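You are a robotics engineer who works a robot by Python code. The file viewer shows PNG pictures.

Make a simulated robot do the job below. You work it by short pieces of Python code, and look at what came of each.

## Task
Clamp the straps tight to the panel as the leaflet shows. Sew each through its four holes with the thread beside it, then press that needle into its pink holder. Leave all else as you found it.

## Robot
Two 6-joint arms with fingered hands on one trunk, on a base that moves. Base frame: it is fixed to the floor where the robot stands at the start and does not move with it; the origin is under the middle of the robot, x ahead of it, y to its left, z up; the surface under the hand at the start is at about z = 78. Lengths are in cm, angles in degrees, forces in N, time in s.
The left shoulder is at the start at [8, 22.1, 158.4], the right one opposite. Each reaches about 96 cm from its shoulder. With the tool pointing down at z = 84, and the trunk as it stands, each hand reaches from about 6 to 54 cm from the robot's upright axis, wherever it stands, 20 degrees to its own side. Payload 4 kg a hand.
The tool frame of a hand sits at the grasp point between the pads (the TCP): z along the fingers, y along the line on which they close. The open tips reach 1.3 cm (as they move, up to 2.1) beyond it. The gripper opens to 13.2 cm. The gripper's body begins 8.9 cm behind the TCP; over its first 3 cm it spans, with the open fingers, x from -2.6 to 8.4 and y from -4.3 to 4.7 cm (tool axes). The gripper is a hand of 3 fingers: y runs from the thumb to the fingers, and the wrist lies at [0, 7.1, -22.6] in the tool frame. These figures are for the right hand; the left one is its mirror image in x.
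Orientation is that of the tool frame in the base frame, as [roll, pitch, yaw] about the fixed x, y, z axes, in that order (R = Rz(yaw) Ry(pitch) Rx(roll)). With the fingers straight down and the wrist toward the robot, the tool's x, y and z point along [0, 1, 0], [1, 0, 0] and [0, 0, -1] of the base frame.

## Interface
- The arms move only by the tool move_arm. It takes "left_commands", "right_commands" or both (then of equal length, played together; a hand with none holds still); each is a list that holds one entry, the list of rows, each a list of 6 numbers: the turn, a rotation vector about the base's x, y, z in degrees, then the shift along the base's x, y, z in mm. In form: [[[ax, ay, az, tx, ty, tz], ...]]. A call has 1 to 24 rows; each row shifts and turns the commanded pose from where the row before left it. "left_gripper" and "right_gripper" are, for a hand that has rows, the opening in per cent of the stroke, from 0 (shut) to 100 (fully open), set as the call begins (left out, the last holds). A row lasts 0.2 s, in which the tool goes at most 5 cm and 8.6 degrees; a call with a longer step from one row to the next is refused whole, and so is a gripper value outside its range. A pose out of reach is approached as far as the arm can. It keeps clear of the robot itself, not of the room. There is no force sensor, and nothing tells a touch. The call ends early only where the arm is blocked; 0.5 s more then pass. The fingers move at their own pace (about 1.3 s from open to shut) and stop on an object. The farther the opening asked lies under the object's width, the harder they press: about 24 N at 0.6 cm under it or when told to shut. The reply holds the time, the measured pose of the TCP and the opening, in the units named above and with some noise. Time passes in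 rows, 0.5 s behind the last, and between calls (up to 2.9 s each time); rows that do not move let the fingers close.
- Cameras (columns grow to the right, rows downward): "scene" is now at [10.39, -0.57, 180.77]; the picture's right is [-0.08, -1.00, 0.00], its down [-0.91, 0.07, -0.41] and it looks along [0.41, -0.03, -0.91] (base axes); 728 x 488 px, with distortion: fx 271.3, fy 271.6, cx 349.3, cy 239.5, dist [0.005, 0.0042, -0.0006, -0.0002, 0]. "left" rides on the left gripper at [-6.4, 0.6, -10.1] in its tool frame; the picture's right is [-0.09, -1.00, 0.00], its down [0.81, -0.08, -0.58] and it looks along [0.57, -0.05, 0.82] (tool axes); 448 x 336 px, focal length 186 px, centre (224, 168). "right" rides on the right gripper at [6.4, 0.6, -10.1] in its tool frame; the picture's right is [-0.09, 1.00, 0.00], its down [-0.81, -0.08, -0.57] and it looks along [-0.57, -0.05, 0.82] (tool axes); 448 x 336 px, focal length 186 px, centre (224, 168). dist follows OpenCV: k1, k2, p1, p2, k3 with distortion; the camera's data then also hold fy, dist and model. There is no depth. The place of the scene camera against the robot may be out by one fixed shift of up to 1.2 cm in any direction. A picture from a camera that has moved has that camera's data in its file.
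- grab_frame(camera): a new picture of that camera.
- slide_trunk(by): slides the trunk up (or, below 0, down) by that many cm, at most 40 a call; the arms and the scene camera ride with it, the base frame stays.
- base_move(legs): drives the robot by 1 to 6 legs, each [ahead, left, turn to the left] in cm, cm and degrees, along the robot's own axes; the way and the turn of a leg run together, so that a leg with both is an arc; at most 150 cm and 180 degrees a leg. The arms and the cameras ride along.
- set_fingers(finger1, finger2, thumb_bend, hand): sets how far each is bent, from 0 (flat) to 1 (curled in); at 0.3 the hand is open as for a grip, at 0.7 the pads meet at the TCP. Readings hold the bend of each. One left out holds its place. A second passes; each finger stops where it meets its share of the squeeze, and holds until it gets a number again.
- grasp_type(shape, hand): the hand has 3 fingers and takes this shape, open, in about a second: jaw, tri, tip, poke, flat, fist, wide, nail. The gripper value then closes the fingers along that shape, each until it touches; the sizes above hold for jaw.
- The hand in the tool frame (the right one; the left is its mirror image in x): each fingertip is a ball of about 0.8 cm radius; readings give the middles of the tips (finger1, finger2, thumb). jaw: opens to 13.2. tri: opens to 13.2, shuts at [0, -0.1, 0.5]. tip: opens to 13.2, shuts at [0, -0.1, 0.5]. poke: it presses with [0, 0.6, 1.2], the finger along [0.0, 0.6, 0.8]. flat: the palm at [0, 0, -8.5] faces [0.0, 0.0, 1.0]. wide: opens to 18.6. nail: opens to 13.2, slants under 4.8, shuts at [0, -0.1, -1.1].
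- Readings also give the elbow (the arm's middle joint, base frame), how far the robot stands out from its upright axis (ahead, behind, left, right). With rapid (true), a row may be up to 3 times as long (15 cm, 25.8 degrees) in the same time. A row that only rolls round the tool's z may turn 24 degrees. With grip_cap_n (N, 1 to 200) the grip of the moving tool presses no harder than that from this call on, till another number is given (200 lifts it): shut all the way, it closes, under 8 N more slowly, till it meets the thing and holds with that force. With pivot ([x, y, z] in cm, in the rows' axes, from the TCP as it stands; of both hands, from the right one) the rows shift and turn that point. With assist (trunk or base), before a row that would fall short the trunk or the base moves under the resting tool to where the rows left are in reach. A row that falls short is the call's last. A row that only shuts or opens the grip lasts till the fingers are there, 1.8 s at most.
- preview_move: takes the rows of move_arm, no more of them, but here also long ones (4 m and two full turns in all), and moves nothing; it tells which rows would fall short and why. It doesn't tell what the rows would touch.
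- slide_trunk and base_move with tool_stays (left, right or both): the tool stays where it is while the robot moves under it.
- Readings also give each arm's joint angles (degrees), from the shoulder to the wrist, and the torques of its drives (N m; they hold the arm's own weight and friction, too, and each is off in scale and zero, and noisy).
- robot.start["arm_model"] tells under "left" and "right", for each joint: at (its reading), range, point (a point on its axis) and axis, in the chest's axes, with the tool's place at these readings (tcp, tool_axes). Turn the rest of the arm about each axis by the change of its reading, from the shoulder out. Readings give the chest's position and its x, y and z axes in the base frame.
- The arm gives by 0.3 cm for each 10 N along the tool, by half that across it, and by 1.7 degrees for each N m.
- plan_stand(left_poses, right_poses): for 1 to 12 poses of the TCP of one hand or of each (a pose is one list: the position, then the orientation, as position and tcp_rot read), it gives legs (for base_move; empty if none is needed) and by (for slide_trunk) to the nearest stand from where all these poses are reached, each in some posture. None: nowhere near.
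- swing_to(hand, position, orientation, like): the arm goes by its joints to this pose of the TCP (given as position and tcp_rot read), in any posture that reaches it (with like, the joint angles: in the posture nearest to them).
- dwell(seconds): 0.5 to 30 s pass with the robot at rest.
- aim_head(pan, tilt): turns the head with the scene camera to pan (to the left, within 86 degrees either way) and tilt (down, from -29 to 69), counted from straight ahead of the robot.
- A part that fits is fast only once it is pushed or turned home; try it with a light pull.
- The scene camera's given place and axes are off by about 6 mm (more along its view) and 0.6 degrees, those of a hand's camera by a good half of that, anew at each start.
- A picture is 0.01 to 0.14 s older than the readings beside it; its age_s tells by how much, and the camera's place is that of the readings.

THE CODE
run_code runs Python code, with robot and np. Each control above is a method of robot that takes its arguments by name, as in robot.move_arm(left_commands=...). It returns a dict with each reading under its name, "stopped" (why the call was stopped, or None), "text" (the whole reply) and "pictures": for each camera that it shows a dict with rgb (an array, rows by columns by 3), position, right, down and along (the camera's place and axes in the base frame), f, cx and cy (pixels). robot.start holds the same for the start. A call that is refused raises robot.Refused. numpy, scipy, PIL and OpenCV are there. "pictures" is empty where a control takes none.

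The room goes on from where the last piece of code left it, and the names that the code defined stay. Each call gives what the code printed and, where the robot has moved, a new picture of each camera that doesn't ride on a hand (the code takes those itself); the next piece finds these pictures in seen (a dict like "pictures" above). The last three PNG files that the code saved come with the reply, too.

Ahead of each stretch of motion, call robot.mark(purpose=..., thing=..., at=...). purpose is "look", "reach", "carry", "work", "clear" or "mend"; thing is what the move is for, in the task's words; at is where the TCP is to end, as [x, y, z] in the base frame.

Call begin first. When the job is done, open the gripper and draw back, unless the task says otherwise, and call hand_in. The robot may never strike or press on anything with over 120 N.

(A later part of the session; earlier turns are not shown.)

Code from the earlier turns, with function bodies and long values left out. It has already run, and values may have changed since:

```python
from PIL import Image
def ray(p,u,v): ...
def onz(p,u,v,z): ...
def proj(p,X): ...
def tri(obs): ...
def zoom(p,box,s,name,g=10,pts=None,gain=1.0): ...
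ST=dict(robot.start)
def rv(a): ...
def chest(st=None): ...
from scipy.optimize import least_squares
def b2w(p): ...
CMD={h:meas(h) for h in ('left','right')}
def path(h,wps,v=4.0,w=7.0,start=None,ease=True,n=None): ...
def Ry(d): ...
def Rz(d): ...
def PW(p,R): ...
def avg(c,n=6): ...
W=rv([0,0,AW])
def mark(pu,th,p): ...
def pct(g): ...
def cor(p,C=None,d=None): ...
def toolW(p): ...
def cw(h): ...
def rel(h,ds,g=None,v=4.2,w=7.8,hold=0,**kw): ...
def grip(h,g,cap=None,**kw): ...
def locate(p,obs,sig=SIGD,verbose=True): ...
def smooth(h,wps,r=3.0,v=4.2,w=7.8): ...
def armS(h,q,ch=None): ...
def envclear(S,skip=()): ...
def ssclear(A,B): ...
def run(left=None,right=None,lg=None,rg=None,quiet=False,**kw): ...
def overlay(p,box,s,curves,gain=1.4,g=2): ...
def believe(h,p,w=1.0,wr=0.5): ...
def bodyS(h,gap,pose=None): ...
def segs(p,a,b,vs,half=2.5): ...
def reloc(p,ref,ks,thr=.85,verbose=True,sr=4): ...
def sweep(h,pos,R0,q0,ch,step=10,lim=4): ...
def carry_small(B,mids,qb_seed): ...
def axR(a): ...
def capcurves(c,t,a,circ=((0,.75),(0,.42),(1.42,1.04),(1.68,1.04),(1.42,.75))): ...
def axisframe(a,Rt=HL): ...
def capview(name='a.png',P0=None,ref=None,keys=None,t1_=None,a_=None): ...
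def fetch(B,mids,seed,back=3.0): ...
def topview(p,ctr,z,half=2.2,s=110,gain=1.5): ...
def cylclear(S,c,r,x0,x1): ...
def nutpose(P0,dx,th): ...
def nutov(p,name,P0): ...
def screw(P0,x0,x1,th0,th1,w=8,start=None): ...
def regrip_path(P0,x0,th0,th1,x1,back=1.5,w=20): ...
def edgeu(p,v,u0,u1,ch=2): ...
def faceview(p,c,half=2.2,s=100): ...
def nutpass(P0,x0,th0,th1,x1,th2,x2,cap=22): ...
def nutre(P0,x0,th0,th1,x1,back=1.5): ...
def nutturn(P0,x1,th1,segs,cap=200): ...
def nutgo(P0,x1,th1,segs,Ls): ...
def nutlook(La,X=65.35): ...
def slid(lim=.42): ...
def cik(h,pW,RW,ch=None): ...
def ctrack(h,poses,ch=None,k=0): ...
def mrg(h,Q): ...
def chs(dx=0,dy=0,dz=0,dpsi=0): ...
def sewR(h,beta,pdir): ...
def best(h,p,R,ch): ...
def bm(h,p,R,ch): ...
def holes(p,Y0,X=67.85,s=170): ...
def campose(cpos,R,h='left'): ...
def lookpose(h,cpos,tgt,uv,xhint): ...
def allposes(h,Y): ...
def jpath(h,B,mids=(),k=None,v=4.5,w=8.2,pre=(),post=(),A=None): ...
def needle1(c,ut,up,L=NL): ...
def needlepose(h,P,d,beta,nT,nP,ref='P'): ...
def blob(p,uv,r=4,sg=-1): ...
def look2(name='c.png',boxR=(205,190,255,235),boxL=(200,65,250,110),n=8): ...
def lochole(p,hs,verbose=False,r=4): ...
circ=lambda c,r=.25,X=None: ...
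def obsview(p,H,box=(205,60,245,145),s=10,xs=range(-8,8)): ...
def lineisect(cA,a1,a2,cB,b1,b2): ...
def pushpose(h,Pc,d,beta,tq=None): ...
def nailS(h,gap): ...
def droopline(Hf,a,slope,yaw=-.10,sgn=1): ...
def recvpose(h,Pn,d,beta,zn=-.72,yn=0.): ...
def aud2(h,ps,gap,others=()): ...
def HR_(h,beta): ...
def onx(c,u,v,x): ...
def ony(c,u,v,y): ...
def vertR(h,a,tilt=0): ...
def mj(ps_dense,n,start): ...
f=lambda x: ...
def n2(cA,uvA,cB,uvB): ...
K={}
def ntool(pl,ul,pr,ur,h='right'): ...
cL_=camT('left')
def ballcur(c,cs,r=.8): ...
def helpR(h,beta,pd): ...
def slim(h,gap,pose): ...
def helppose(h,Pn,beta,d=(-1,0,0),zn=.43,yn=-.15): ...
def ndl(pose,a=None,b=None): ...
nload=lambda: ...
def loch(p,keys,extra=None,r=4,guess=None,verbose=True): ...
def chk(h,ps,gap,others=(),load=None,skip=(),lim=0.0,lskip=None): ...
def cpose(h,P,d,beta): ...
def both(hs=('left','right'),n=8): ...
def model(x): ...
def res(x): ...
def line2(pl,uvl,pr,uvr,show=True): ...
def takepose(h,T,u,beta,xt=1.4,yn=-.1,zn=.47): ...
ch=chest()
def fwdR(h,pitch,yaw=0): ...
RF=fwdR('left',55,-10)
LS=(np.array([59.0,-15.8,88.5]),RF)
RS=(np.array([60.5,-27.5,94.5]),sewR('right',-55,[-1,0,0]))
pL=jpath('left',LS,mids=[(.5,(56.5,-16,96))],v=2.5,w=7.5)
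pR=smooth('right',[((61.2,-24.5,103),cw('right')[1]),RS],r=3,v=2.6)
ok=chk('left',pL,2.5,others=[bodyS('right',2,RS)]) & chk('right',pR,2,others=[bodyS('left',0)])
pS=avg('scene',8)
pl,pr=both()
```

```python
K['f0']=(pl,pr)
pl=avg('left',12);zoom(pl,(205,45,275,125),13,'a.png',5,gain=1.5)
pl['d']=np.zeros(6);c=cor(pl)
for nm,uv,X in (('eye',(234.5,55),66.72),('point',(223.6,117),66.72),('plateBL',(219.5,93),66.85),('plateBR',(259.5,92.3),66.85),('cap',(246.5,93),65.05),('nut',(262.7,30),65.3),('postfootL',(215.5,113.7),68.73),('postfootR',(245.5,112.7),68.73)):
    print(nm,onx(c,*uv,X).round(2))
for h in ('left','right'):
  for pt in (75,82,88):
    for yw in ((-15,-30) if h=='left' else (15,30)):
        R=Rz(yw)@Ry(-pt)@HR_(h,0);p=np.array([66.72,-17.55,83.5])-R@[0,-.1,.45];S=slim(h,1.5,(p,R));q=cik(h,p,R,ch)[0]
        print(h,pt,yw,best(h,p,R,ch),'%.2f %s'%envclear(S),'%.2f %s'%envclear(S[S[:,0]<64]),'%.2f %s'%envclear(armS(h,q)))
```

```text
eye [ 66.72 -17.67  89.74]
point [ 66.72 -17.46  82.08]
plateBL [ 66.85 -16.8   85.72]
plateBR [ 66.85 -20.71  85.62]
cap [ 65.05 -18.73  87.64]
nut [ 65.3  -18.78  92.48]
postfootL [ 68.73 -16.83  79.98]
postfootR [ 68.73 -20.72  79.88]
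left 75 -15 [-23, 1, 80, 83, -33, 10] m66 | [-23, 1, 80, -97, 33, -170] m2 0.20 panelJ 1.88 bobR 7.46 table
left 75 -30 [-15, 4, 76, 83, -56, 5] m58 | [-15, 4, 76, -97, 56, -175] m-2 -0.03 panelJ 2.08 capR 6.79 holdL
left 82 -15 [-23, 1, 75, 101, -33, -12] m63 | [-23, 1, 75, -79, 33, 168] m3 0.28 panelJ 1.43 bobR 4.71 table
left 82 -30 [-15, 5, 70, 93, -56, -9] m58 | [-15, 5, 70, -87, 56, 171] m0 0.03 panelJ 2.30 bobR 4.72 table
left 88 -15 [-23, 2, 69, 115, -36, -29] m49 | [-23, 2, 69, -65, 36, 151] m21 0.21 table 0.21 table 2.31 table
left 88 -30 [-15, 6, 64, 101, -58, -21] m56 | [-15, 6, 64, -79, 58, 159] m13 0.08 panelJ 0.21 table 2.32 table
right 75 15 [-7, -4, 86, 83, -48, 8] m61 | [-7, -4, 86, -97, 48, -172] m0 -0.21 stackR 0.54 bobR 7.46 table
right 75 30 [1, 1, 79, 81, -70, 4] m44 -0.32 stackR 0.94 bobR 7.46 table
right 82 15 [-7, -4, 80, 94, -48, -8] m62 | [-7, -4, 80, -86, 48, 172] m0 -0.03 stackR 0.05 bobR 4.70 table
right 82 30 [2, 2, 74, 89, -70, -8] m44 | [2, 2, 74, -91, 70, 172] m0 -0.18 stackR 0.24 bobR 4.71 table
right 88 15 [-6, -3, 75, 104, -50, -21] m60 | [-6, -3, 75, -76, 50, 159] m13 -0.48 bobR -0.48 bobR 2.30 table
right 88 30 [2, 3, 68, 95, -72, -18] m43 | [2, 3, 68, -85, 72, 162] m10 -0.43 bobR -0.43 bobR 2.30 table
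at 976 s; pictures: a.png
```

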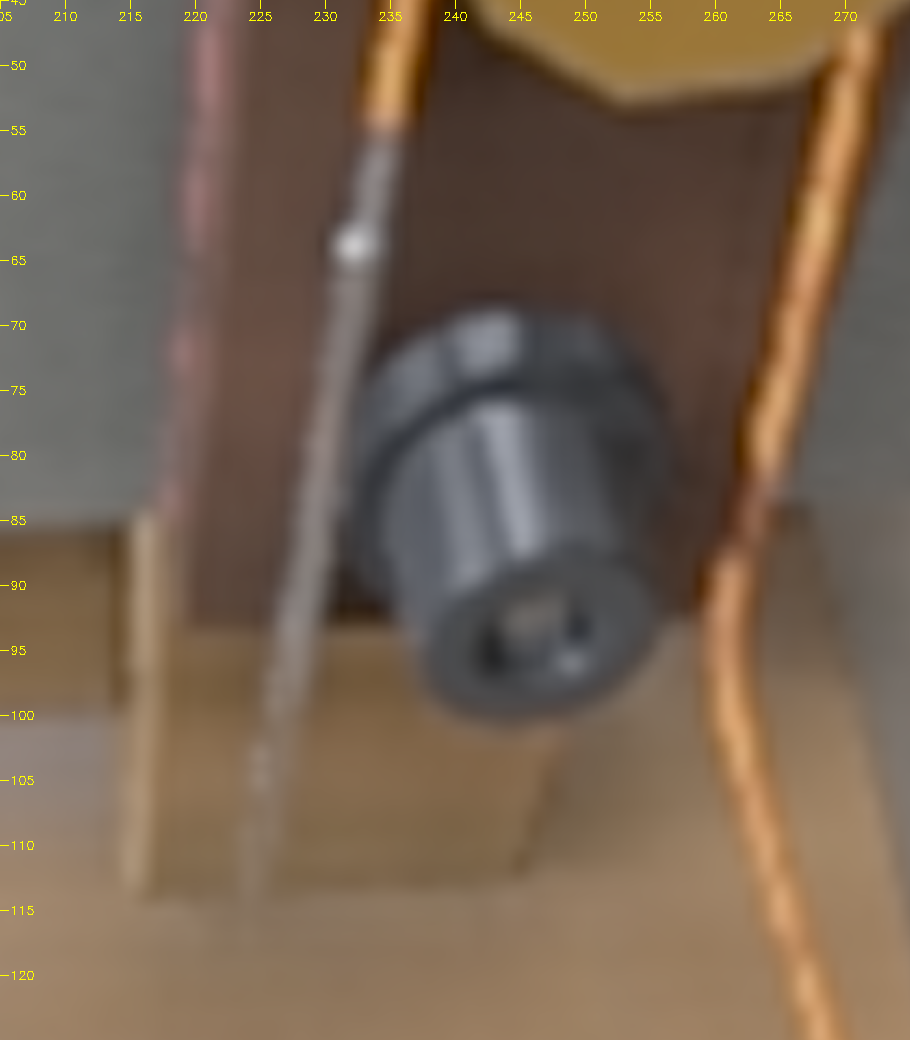

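```python
locate(pl,{(66.85,-16.75,85.65):(219.5,93),(66.85,-20.7,85.62):(259.5,92.3),(65.3,-18.72,92.46):(262.7,30),(68.73,-16.8,79.85):(215.5,113.7),(68.73,-20.7,79.85):(245.5,112.7)})
c=cor(pl);print(onx(c,234.5,55,66.72),onx(c,225,106,66.72));believe('left',pl)
RF2=fwdR('left',85,-18);NF=np.array([66.72,-17.48,83.5]);GF=(NF-RF2@[0,-.1,.45],RF2)
pL=smooth('left',[(GF[0]-RF2[:,2]*3.5,RF2),(GF[0]-RF2[:,2]*.25,RF2)],r=1.5,v=1.5,w=7)
assert chk('left',pL,2,others=[bodyS('right',2)])
mark('mend','right needle',GF[0])
run(left=pL,lg=pct(1.7))
pl,pr=both(n=10)
zoom(pl,(160,40,300,200),6.5,'a.png',10,gain=1.5);zoom(pr,(200,10,300,80),12,'b.png',5,gain=1.1)
```

```text
locate [-0.02  0.04 -0.01 -0.08  0.06  0.04] res px [-0.1  0.2  0.3 -0.3 -0.2 -0.  -0.   0.4  0.  -0.1]
[ 66.72 -17.63  89.71] [ 66.72 -17.42  83.92]
left 8 rows env (np.float64(0.37), 'panelJ', array([ 66.1, -17.2,  83.6])) other 7.8 load (9, '') margin 40 err 0.01
t 977.7
left W [ 66.2  -17.02  83.56] err [ 0.11  0.15 -0.  ] rot err [ 0.08 -0.21  0.05] gap 1.6 q [-21.8   1.   73.  104.9 -38.6 -18.5]
at 978 s; pictures: scene, a.png, b.png
```

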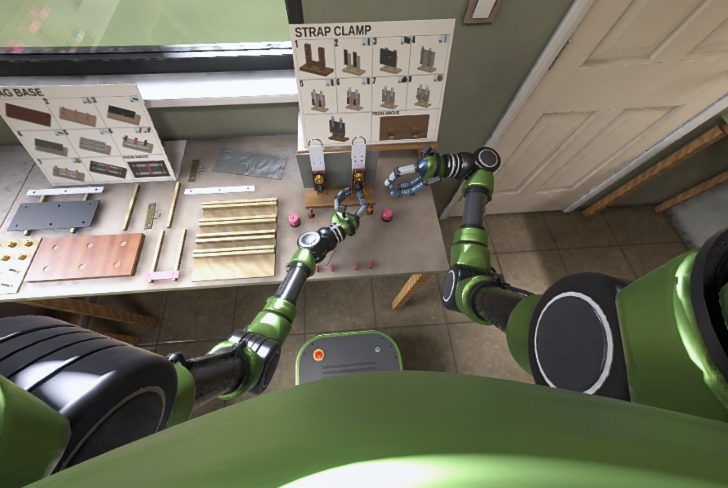

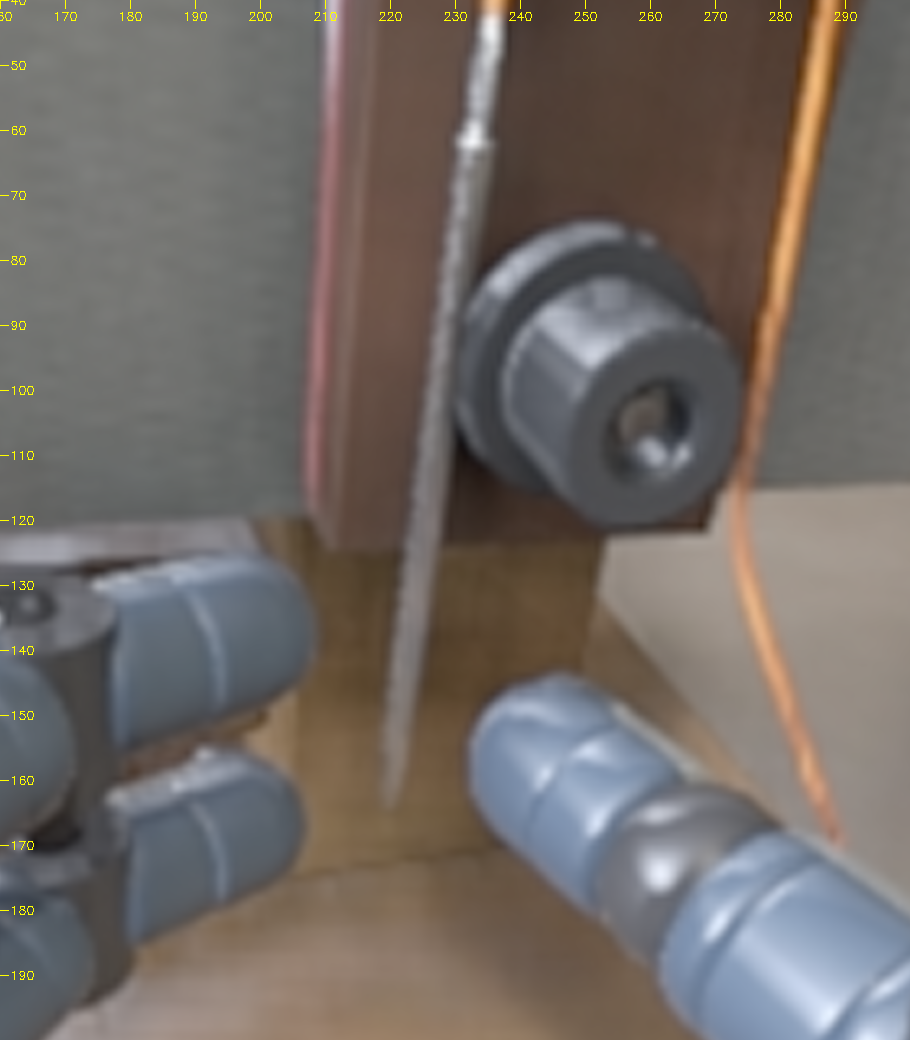

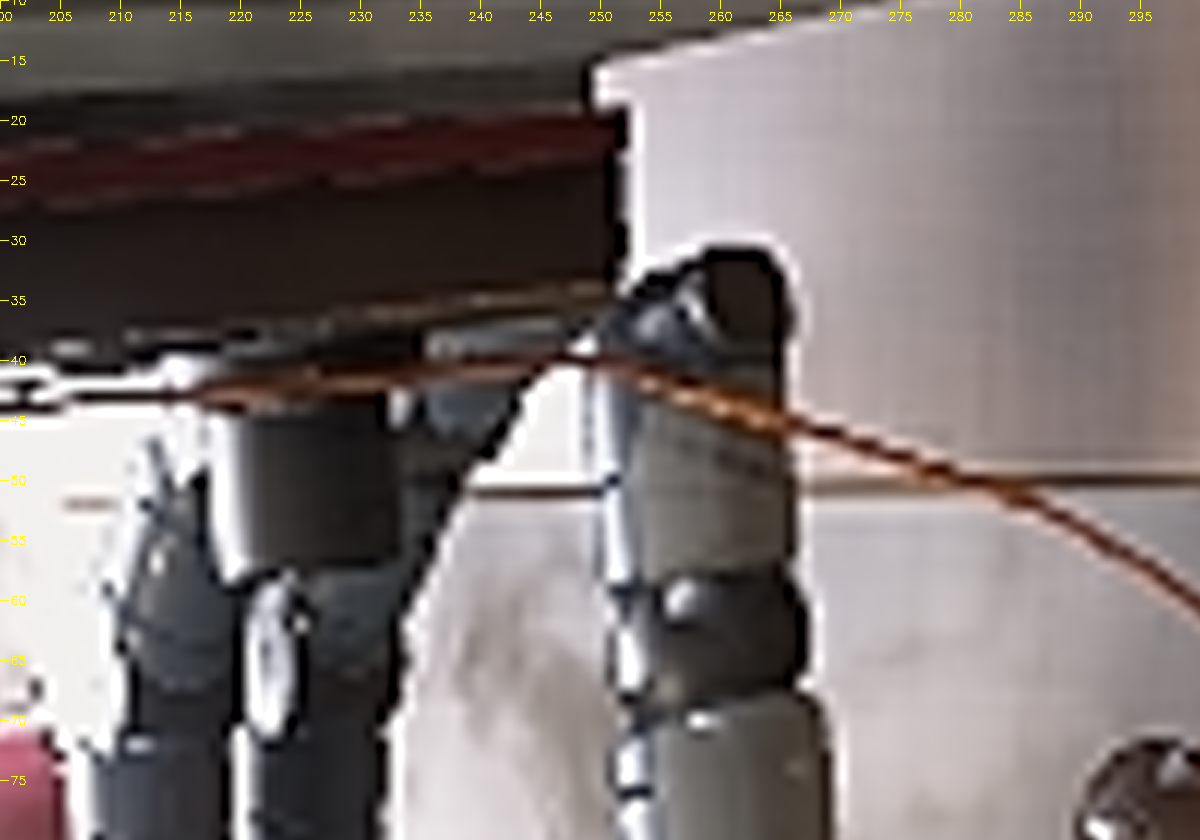

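```python
K['f1']=(pl,pr);pl['d']=np.zeros(6);t,R=toolW(pl)
dn=R.T@np.array([0,.035,-1.]);dn/=np.linalg.norm(dn)
for L in (7.15,7.2,7.25):
    s=least_squares(lambda x:np.r_[proj(cL_,x)-(235.6,42),proj(cL_,x+L*dn)-(219.5,165.5)],[-6,0,0]);T=s.x
    print(L,s.fun.round(1),[(T+dn*(x-T[0])/dn[0]).round(2) for x in (-1.2,0,1.2)],(T+L*dn).round(2))
locate(pl,{(66.85,-16.75,85.65):(211,124.5),(66.85,-20.7,85.62):(269,121.7),(65.05,-18.73,87.62):(260.5,105.5),(68.73,-20.7,79.85):(249.5,170)})
t,R=toolW(pl);c=cor(pl);a,b=onx(c,235.6,42,66.73),onx(c,219.5,165.5,66.73);print(t,a,b,np.linalg.norm(a-b),R.T@(a-t),R.T@(b-t))
pr['d']=np.zeros(6);cr=cor(pr)
print(proj(cr,np.array([(66.85,-20.7,85.62),(66.85,-20.7,88),(65.05,-18.73,87.62)])))
tips=[t+R@np.array(x) for x in ST['left_fingertips']];print(tips)
Image.fromarray(overlay(pr,(200,10,300,80),12,ballcur(cr,tips)+[(proj(cr,np.array([(66.85,-20.7,z) for z in np.arange(85.62,90,.3)])),(255,0,0))],gain=1.1,g=5)).save('a.png')
```

```text
7.15 [ 0.5  0.1 -0.7 -0.1] [array([-1.2 , -0.08,  0.23]), array([ 0.  , -0.04,  0.32]), array([ 1.2 , -0.01,  0.41])] [ 0.74 -0.02  0.37]
7.2 [ 0.5  0.1 -0.7 -0.1] [array([-1.2 , -0.08,  0.3 ]), array([ 0.  , -0.05,  0.39]), array([ 1.2 , -0.01,  0.48])] [ 0.79 -0.02  0.45]
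7.25 [ 0.5  0.1 -0.7 -0.1] [array([-1.2 , -0.09,  0.37]), array([ 0.  , -0.05,  0.46]), array([ 1.2 , -0.01,  0.55])] [ 0.84 -0.03  0.52]
locate [-0.09 -0.15  0.03  0.18 -0.    0.1 ] res px [ 0.4  1.   0.   0.5  0.5 -1.4 -5.1 -0.2]
[ 66.11 -17.19  83.58] [ 66.73 -17.68  89.92] [ 66.73 -17.47  82.51] 7.4152618912544135 [-6.38 -0.24  0.19] [ 1.01 -0.08  0.76]
[[253.11  32.86]
 [232.64  35.35]
 [225.24  58.02]]
[array([ 67.28, -15.84,  84.77]), array([ 66.99, -15.79,  82.37]), array([ 65.98, -18.95,  83.57])]
at 978 s; pictures: a.png
```

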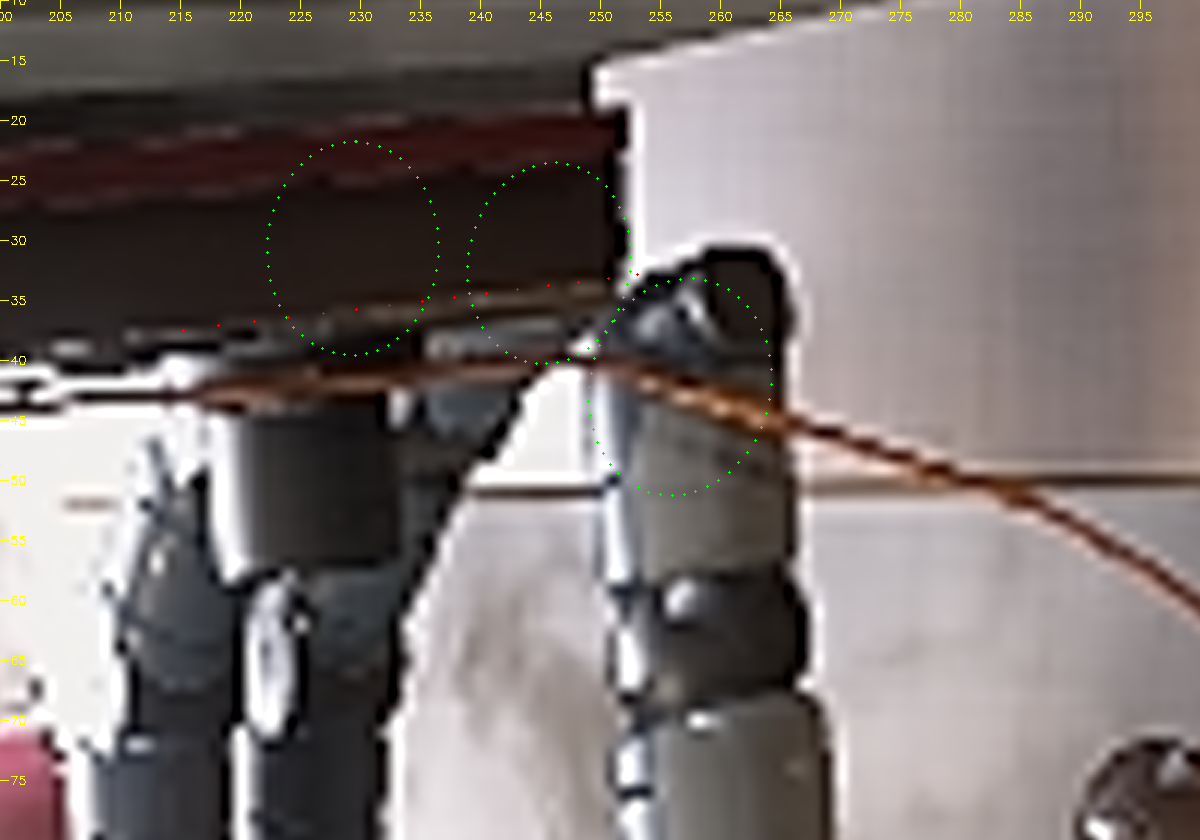

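```python
rel('left',[[0,0,.27]],v=.3,quiet=True)
p0=avg('left',8)
grip('left',0,cap=5)
pl,pr=both(n=10)
Image.fromarray(np.hstack([zoom(p,(190,30,260,190),6.5,None,10,gain=1.5) for p in (p0,pl)])).save('a.png')
```

```text
t 982.8 gap 0.01 [[-1.11, 0.81, 0.49], [1.2, 0.6, 0.49], [-0.02, -0.68, 0.42]] [0.7, 0.71, 0.71]
at 983 s; pictures: scene, a.png
```

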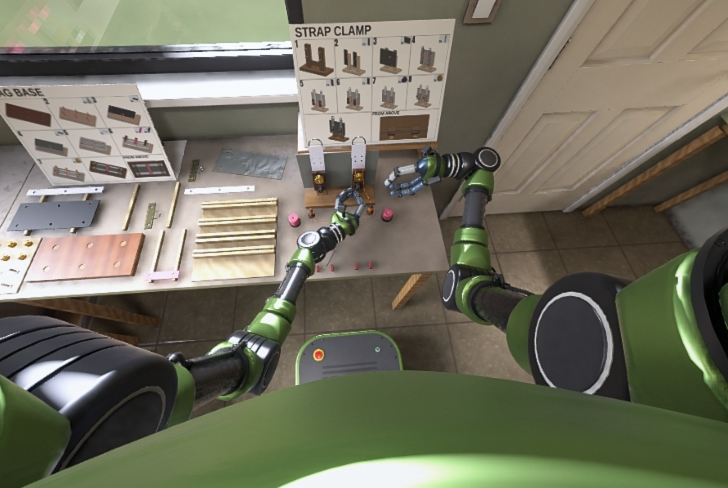

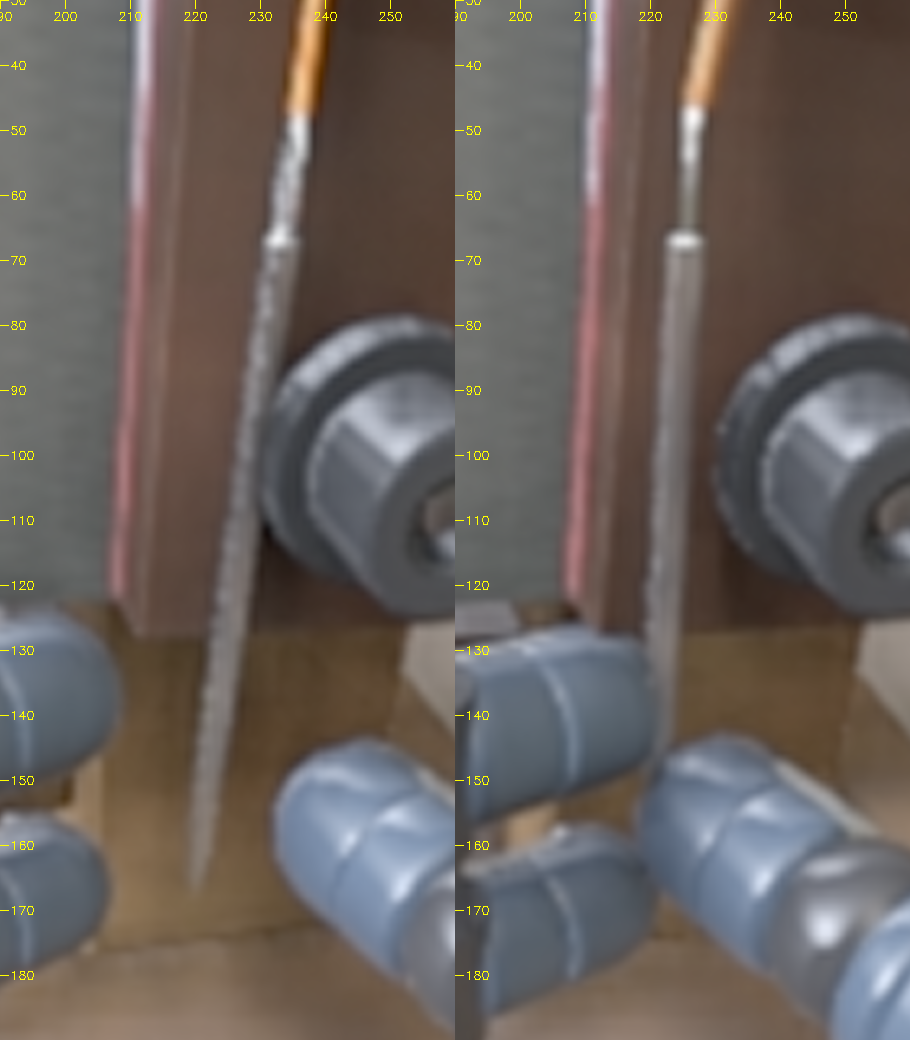

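```python
K['f2']=(pl,pr);believe('left',K['f1'][0],w=0,wr=0)
hT=onz(cL_,226.6,46.5,-.1);hP=np.array([1.05,-.05,.52]);print(hT,np.linalg.norm(hT-hP))
ch=chest()
for Z in (86,90,94):
  for X in (57,60):
    Lp=(np.array([X,-15.5,Z]),RF2);T2,P2=ndl(Lp,hT,hP)
    for a in (20,35,50):
        Rv=vertR('right',a);G=(T2-Rv@[1.4,-.1,.45],Rv)
        print(X,Z,a,int(bm('left',*Lp,ch)),best('right',*G,ch),'%.1f'%ssclear(slim('right',2,G),bodyS('left',0,Lp)),'%.1f %s'%envclear(slim('right',2,G)))
```

```text
[-6.18  0.16 -0.1 ] 7.258977677052139
57 86 20 52 [7, 10, 71, 85, -116, -10] m-1 | [7, 10, 71, -95, 116, 170] m-1 1.5 3.8 nutR
57 86 35 52 [7, 0, 83, 89, -101, -7] m14 | [7, 0, 83, -91, 101, 173] m0 1.6 5.0 capR
57 86 50 52 [3, -9, 93, 91, -82, -7] m32 | [3, -9, 93, -89, 82, 173] m-1 1.7 5.7 capR
60 86 20 56 [7, 15, 64, 85, -116, -12] m0 | [7, 15, 64, -95, 116, 168] m0 1.5 0.9 nutR
60 86 35 56 [6, 5, 78, 89, -100, -8] m14 | [6, 5, 78, -91, 100, 172] m0 1.6 2.0 nutR
60 86 50 56 [3, -5, 88, 91, -82, -7] m32 | [3, -5, 88, -89, 82, 173] m-1 1.7 2.7 nutR
57 90 20 47 [7, 9, 80, 89, -117, -2] m-1 1.5 3.8 nutR
57 90 35 47 [7, -1, 91, 90, -101, 0] m13 1.6 5.0 nutR
57 90 50 47 [3, -10, 100, 90, -82, 0] m32 1.7 5.7 nutR
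60 90 20 50 [7, 14, 73, 88, -116, -4] m-1 1.5 0.9 nutR
60 90 35 50 [6, 3, 86, 90, -101, -1] m14 1.6 2.0 nutR
60 90 50 50 [3, -6, 96, 90, -82, 0] m32 1.7 2.7 nutR
57 94 20 39 [7, 8, 87, 92, -117, 5] m-1 | [7, 8, 87, -88, 117, -175] m-2 1.5 5.0 nutR
57 94 35 39 [7, -2, 98, 91, -101, 7] m14 | [7, -2, 98, -89, 101, -173] m-1 1.6 6.1 nutR
57 94 50 39 [3, -11, 107, 89, -82, 7] m32 | [3, -11, 107, -91, 82, -173] m-1 1.7 6.7 nutR
60 94 20 43 [7, 13, 81, 92, -116, 4] m-1 1.5 3.1 nutR
60 94 35 43 [6, 3, 93, 91, -101, 6] m14 | [6, 3, 93, -89, 101, -174] m-1 1.6 3.8 nutR
60 94 50 43 [3, -6, 103, 89, -82, 7] m32 | [3, -6, 103, -91, 82, -173] m-1 1.7 4.3 nutR
at 983 s; pictures: none, as the robot has not moved
```

```python
mark('mend','right needle',(58,-15,88))
A=cw('left')
run(left=mj(smooth('left',[(A[0]+[-1.0,.7,0],RF2),(A[0]+[-3.6,1.8,.5],RF2)],r=.8,v=.1),7,CMD['left']))
pl,pr=both(n=8);print(ST['left_fingertips'])
zoom(pl,(170,0,320,190),5.5,'a.png',10,gain=1.5);zoom(pr,(130,0,300,110),7,'b.png',10,gain=1.1)
```

```text
t 985.2
left W [ 62.58 -15.46  84.35] err [ 0.09 -0.09  0.02] rot err [ 0.07 -0.03 -0.02] gap 0.01 q [-21.1  -5.6  81.5 102.2 -38.8 -15.3]
[[-1.21, 0.53, 0.41], [1.21, 0.35, 0.37], [0.01, -0.54, 0.29]]
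at 985 s; pictures: scene, a.png, b.png
```

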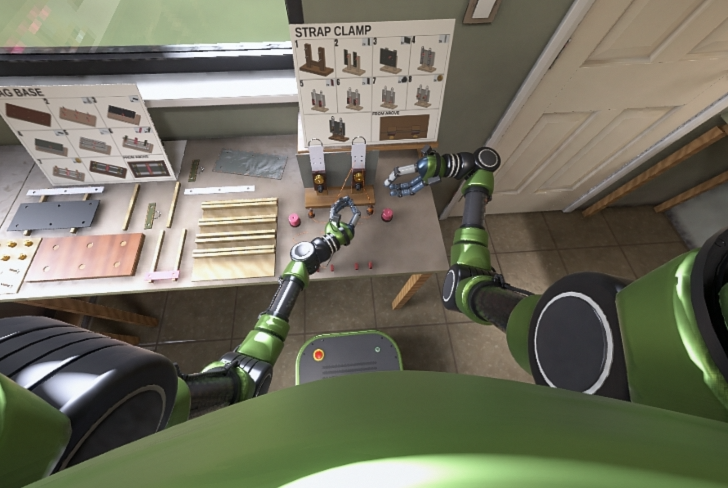

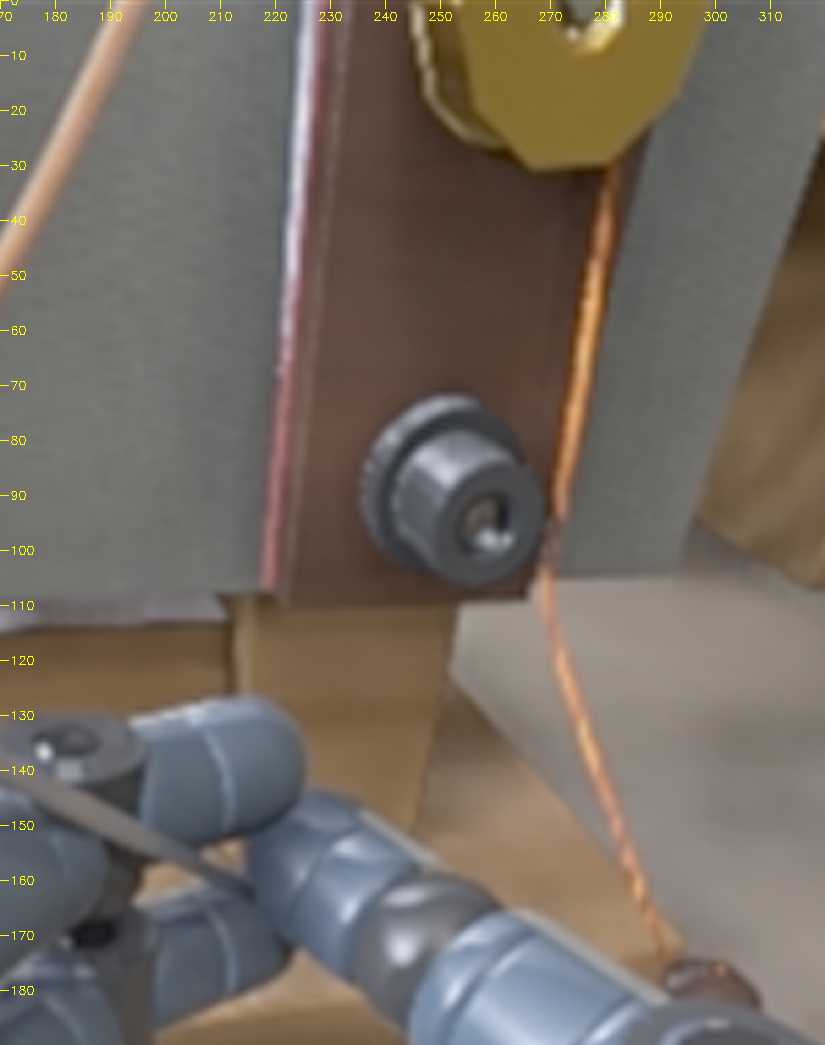

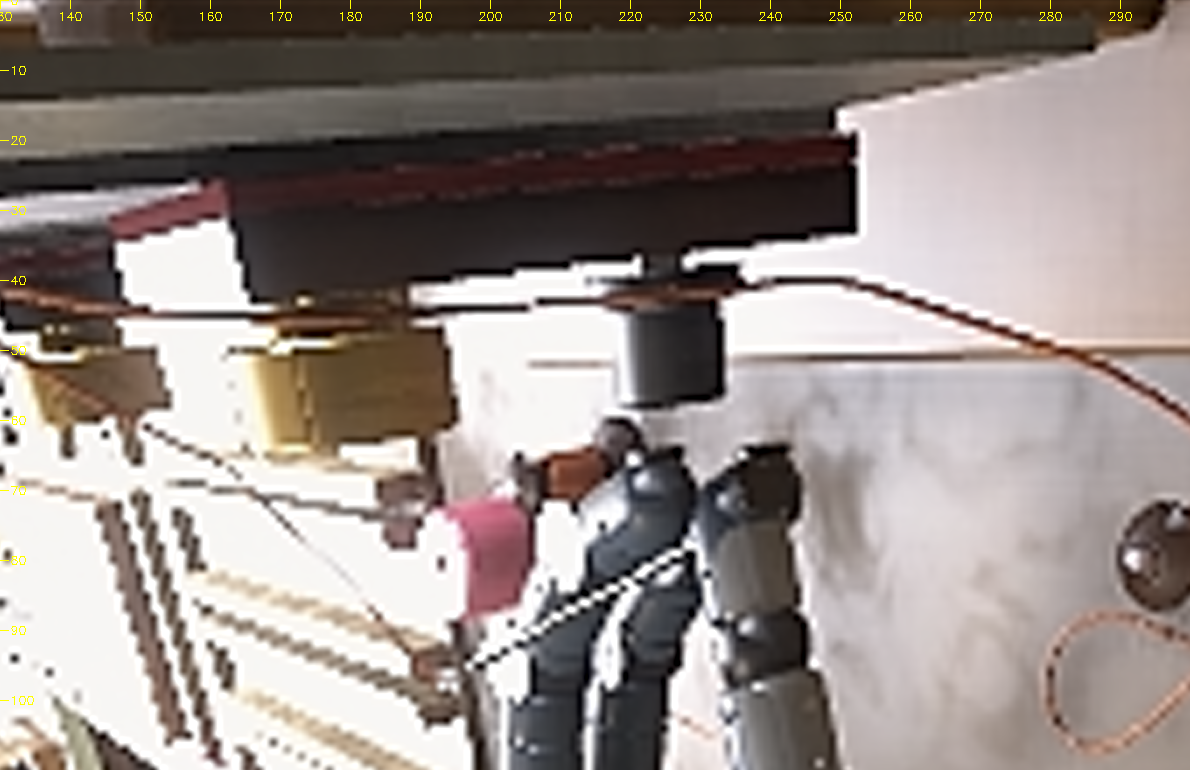

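```python
pl,pr=both(n=10);K['f3']=(pl,pr);pS=avg('scene',8)
zoom(pl,(60,0,260,210),5,'a.png',10,gain=1.5);zoom(pr,(100,15,260,125),7.5,'b.png',10,gain=.9);zoom(pS,(325,150,385,225),12,'c.png',5,gain=1.4)
```

```text
at 989 s; pictures: a.png, b.png, c.png
```

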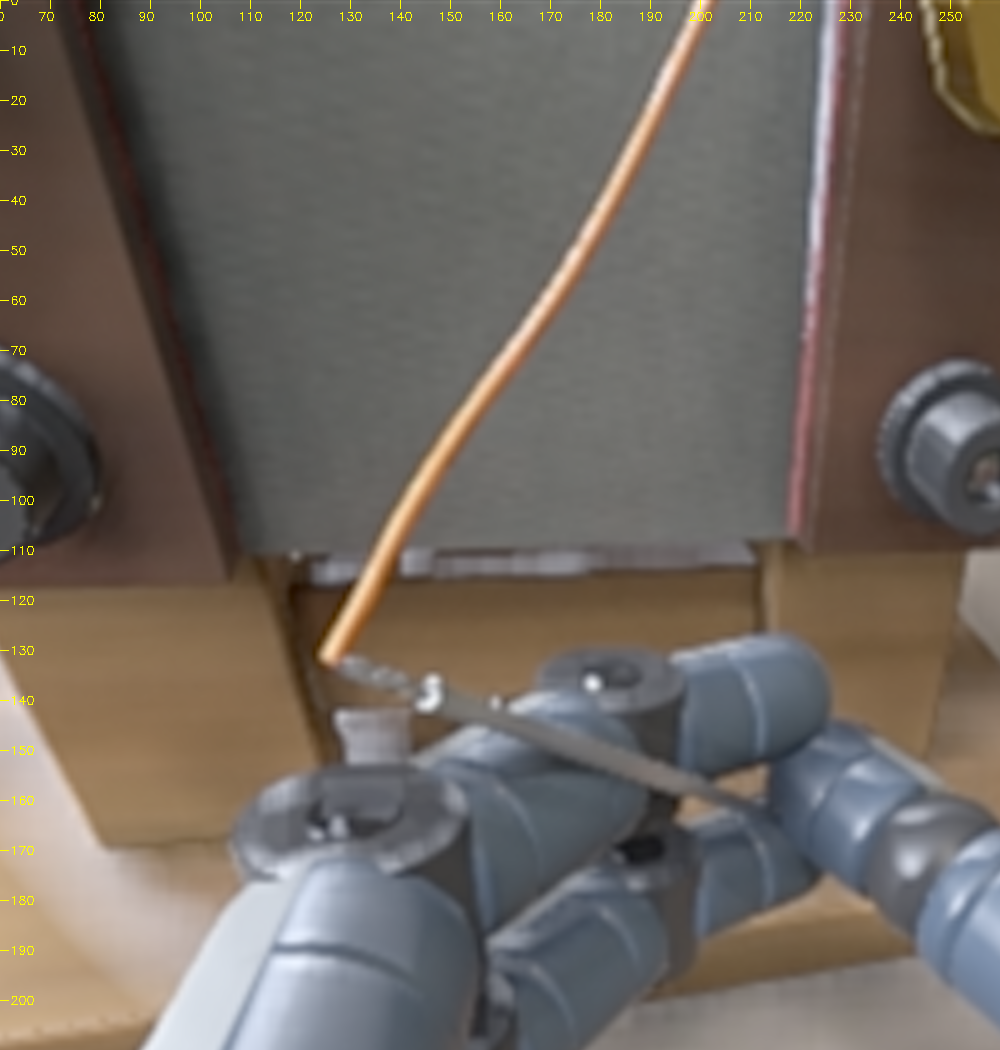

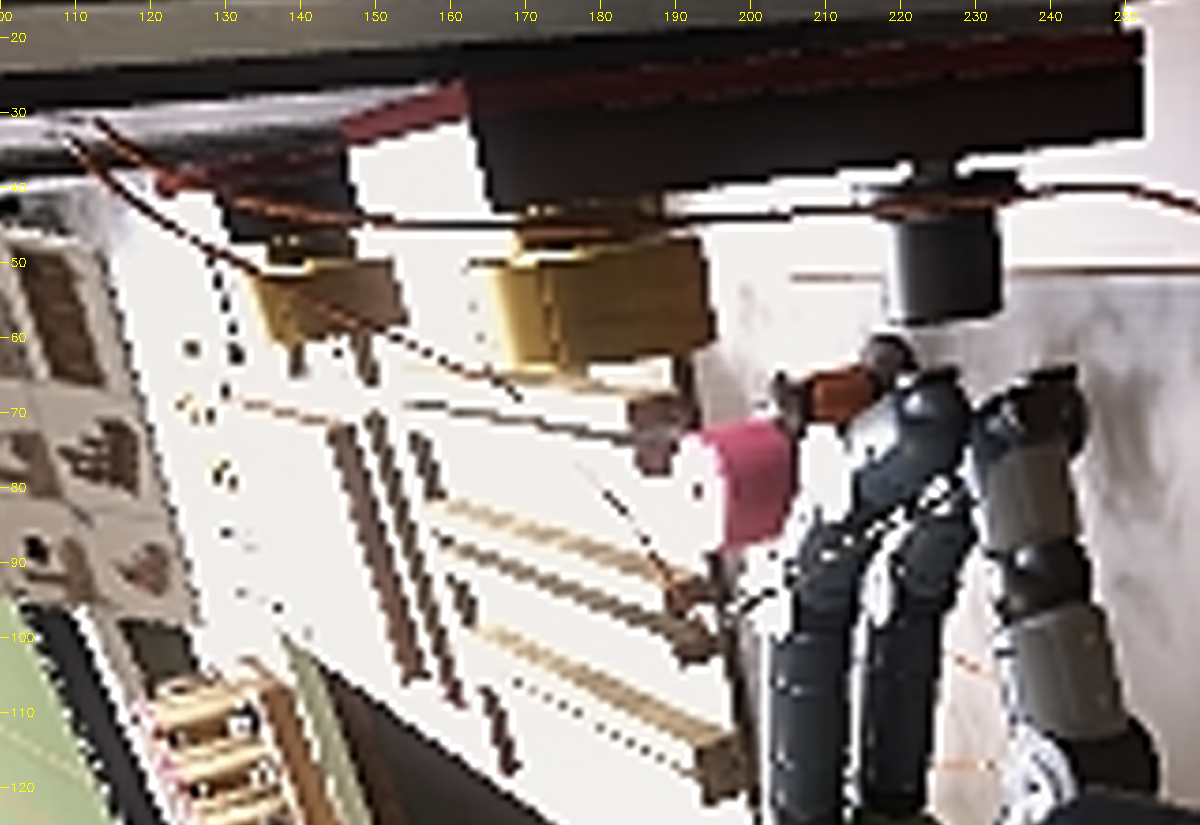

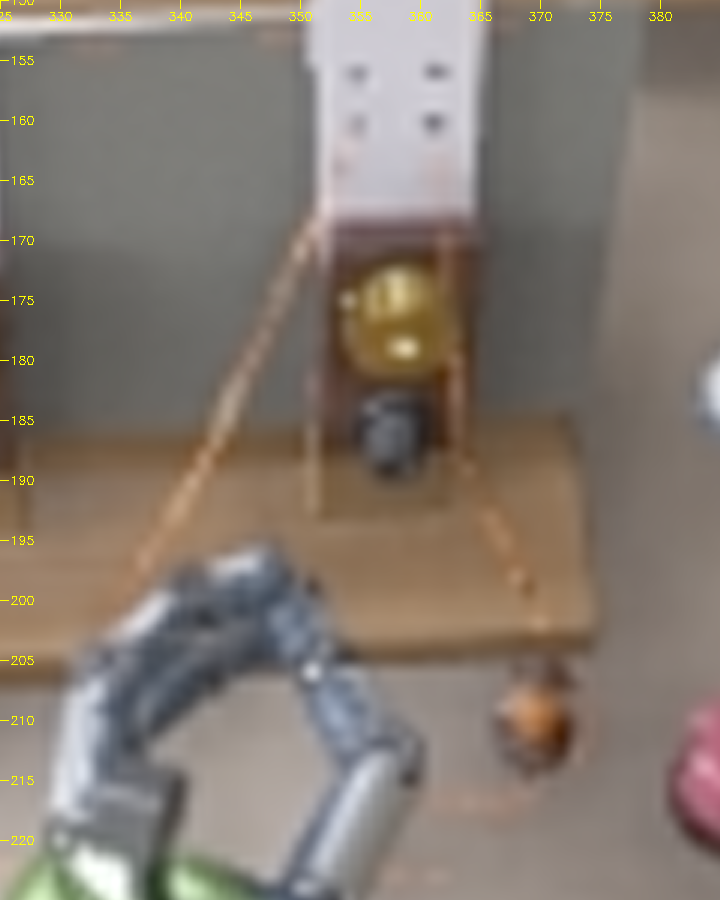

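```python
pl['d']=np.zeros(6);pr['d']=np.zeros(6);cl,cr,cs=cor(pl),cor(pr),cor(pS)
print(tri([(cl,126,132),(cr,191,99.5)]),tri([(cl,214,164),(cr,231,77.5)]))
def curve3(cA,uvA,cB,polyB):
    """points of a curve seen at uvA in A and along the polyline polyB in B"""
    out=[];polyB=np.array(polyB,float);D=np.vstack([np.linspace(a,b,30) for a,b in zip(polyB[:-1],polyB[1:])])
    for uv in uvA:
        X=cA['position']+np.outer(np.arange(3,30,.03),ray(cA,*uv));q=proj(cB,X);e=np.linalg.norm(q[:,None]-D[None],axis=2).min(1);i=e.argmin();out.append(X[i]);print(X[i].round(2),e[i].round(1))
    return np.array(out)
TH=curve3(cl,[(200.5,1),(189,24),(176,50),(160,74),(146,96),(135,117)],cr,[(109,33.5),(119,43),(133,51),(152,60),(168,67),(181,81),(191,99)])
print(proj(cs,TH).round(1))
Hc_=np.array([67.88,-17.55,97.3]);print(np.linalg.norm(TH-Hc_,axis=1).round(1))
```

```text
(array([ 59.79, -10.9 ,  88.55]), [[-4.8, -6.3], [1.6, 0.4]]) (array([ 62.32, -14.99,  84.33]), [[-0.7, -0.8], [0.4, 0.3]])
[ 64.33 -14.5   91.99] 0.2
[ 63.52 -13.83  91.19] 0.2
[ 62.38 -13.1   90.39] 0.1
[ 61.32 -12.36  89.76] 0.0
[ 60.48 -11.79  89.27] 0.1
[ 60.   -11.36  88.74] 1.6
[[345.  182.7]
 [343.  186.6]
 [340.9 191.5]
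 [338.7 195.7]
 [337.  199.1]
 [335.7 201.5]]
[ 7.1  8.4  9.9 11.3 12.4 13.2]
at 989 s; pictures: none, as the robot has not moved
```

```python
SL=bodyS('left',0);ch=chest();out=[]
for f in (0,.5,1):
    Q=TH[0]+f*(TH[1]-TH[0]);d=TH[0]-TH[2];d[2]+=.2;d/=np.linalg.norm(d)
    yv=-np.cross([0,0,1],d);yv/=np.linalg.norm(yv)
    for el in (0,10,20,30):
        for lean in (-20,-10,0,10):
            xh=np.array([d[0],d[1],0]);xh/=np.linalg.norm(xh);x=xh*np.cos(np.radians(el))+[0,0,np.sin(np.radians(el))];z=np.cross(x,yv);R=rv(np.radians(lean)*d)@np.array([x,yv,z]).T
            p=Q-R@[.6,-.1,.3];S=slim('right',2.4,(p,R));e=envclear(S);out.append((round(min(e[0],ssclear(S,SL)),2),e[1],int(bm('right',p,R,ch)),f,el,lean,p,R))
out.sort(key=lambda o:-o[0])
for o in out[:14]: print(o[:6],o[6].round(1),o[7][:,2].round(2))
print(d)
```

```text
(np.float64(1.31), 'nutL', 35, 1, 20, 10) [ 62.9 -13.6  91.2] [ 0.37 -0.06 -0.93]
(np.float64(1.31), 'nutL', 34, 1, 30, 10) [ 62.9 -13.6  91.1] [ 0.5  -0.15 -0.85]
(np.float64(1.24), 'nutR', 35, 0.5, 30, 10) [ 63.3 -13.9  91.5] [ 0.5  -0.15 -0.85]
(np.float64(1.22), 'nutR', 35, 0.5, 20, 10) [ 63.3 -13.9  91.7] [ 0.37 -0.06 -0.93]
(np.float64(0.77), 'nutL', 28, 0, 30, 0) [ 63.7 -14.2  92. ] [ 0.41 -0.29 -0.87]
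(np.float64(0.77), 'nutL', 27, 0.5, 20, 0) [ 63.3 -13.9  91.7] [ 0.28 -0.2  -0.94]
(np.float64(0.73), 'nutR', 36, 0, 30, 10) [ 63.7 -14.2  91.9] [ 0.5  -0.15 -0.85]
(np.float64(0.72), 'nutR', 36, 0, 20, 10) [ 63.7 -14.3  92.1] [ 0.37 -0.06 -0.93]
(np.float64(0.62), 'strapR', 27, 0, 20, 0) [ 63.7 -14.2  92.1] [ 0.28 -0.2  -0.94]
(np.float64(0.44), 'nutL', 27, 0.5, 30, 0) [ 63.3 -13.9  91.6] [ 0.41 -0.29 -0.87]
(np.float64(0.4), 'nutL', 26, 1, 20, 0) [ 62.9 -13.5  91.3] [ 0.28 -0.2  -0.94]
(np.float64(0.34), 'nutL', 26, 1, 30, 0) [ 62.9 -13.5  91.2] [ 0.41 -0.29 -0.87]
(np.float64(0.28), 'strapR', 34, 1, 10, 10) [ 62.9 -13.6  91.4] [ 0.22  0.03 -0.97]
(np.float64(0.07), 'nutL', 22, 0, 30, -10) [ 63.8 -14.1  92. ] [ 0.3  -0.43 -0.85]
[ 0.65 -0.46  0.6 ]
at 989 s; pictures: none, as the robot has not moved
```

```python
Q=TH[0]+.7*(TH[1]-TH[0]);el=18
x=xh*np.cos(np.radians(el))+[0,0,np.sin(np.radians(el))];z=np.cross(x,yv);RT=rv(np.radians(10)*d)@np.array([x,yv,z]).T;PTH=Q-RT@[.6,-.1,.2]
pR=jpath('right',(PTH,RT),mids=[(.45,(59.5,-21.5,98.5)),(.8,PTH-RT[:,2]*5)],post=[],v=2.6,w=7.5) if False else None
SO=(PTH-RT[:,2]*4,RT)
pR=jpath('right',SO,mids=[(.5,(59.8,-21.5,98.5))],v=3,w=7.8);pR+=path('right',[PW(PTH,RT)],start=pR[-1],v=1.1)
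assert chk('right',pR,2.4,others=[SL])
mark('mend','right thread',PTH)
run(right=pR,rg=pct(2.4))
pl,pr=both(n=8)
zoom(pl,(100,0,280,180),5,'a.png',10,gain=1.5);zoom(pr,(150,60,300,230),6,'b.png',10,gain=1.3)
```

```text
right 16 rows env (np.float64(1.39), 'nutL', array([ 63.2, -13.8,  91.4])) other 3.5 load (9, '') margin 9 err 0.00
t 992.6
right W [ 63.09 -13.88  91.4 ] err [-0.08 -0.07 -0.02] rot err [-0.14  0.01  0.07] gap 2.39 q [-21.6   8.5 108.8  16.1 -68.9 137.2]
at 993 s; pictures: scene, a.png, b.png
```

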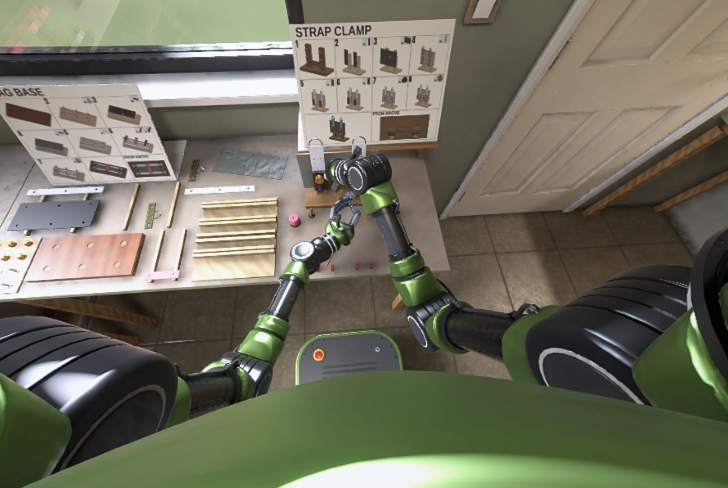

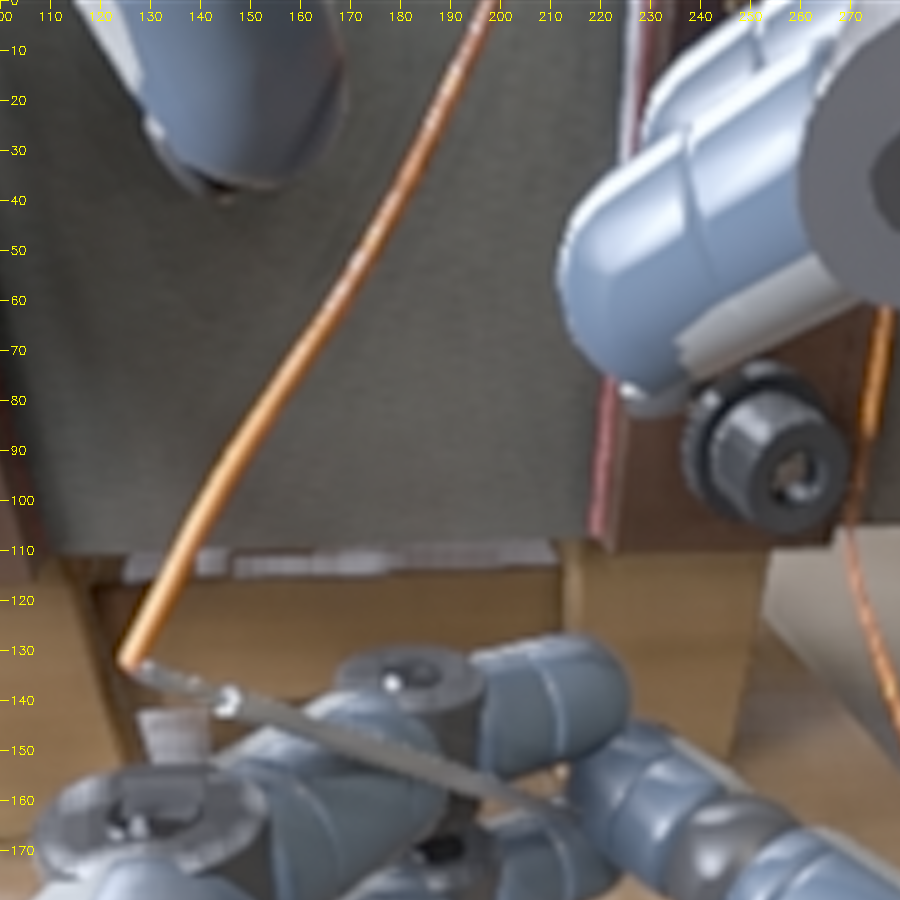

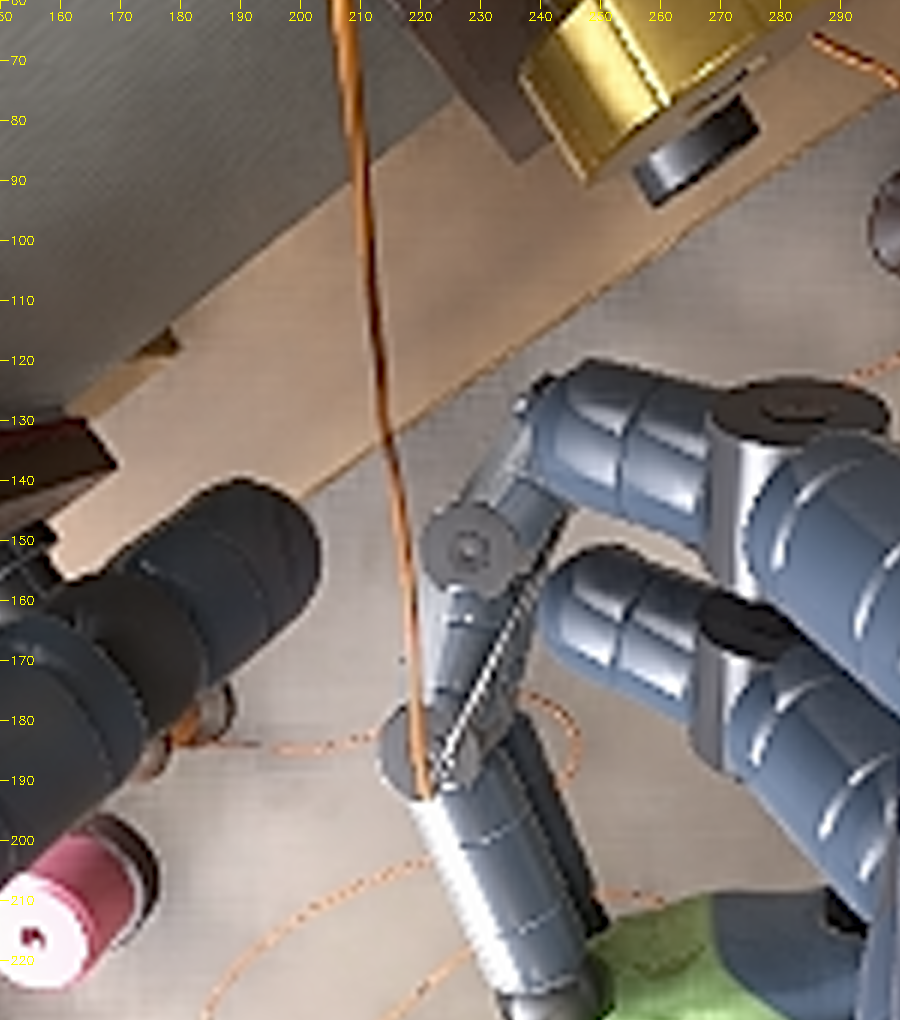

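```python
cl,cr=cor(pl),cor(pr);t,R=toolW(pr)
TH2=curve3(cl,[(197,1),(186,25),(172,52),(157,74),(144,96)],cr,[(207,60),(210,95),(214,130),(217.5,160),(220.5,191)])
print(((TH2-t)@R).round(2))
tips=[t+R@np.array(x) for x in ST['right_fingertips']]
Image.fromarray(overlay(pl,(110,0,280,100),7,ballcur(cl,tips),gain=1.4,g=10)).save('a.png')
```

```text
[ 64.12 -14.24  91.98] 0.1
[ 63.36 -13.62  91.16] 0.2
[ 62.47 -12.89  90.3 ] 0.1
[ 61.55 -12.2   89.7 ] 0.1
[ 60.86 -11.64  89.13] 0.1
[[ 1.2  -0.27 -0.17]
 [ 0.02 -0.32  0.31]
 [-1.33 -0.4   0.79]
 [-2.61 -0.47  1.01]
 [-3.62 -0.53  1.29]]
at 993 s; pictures: a.png
```

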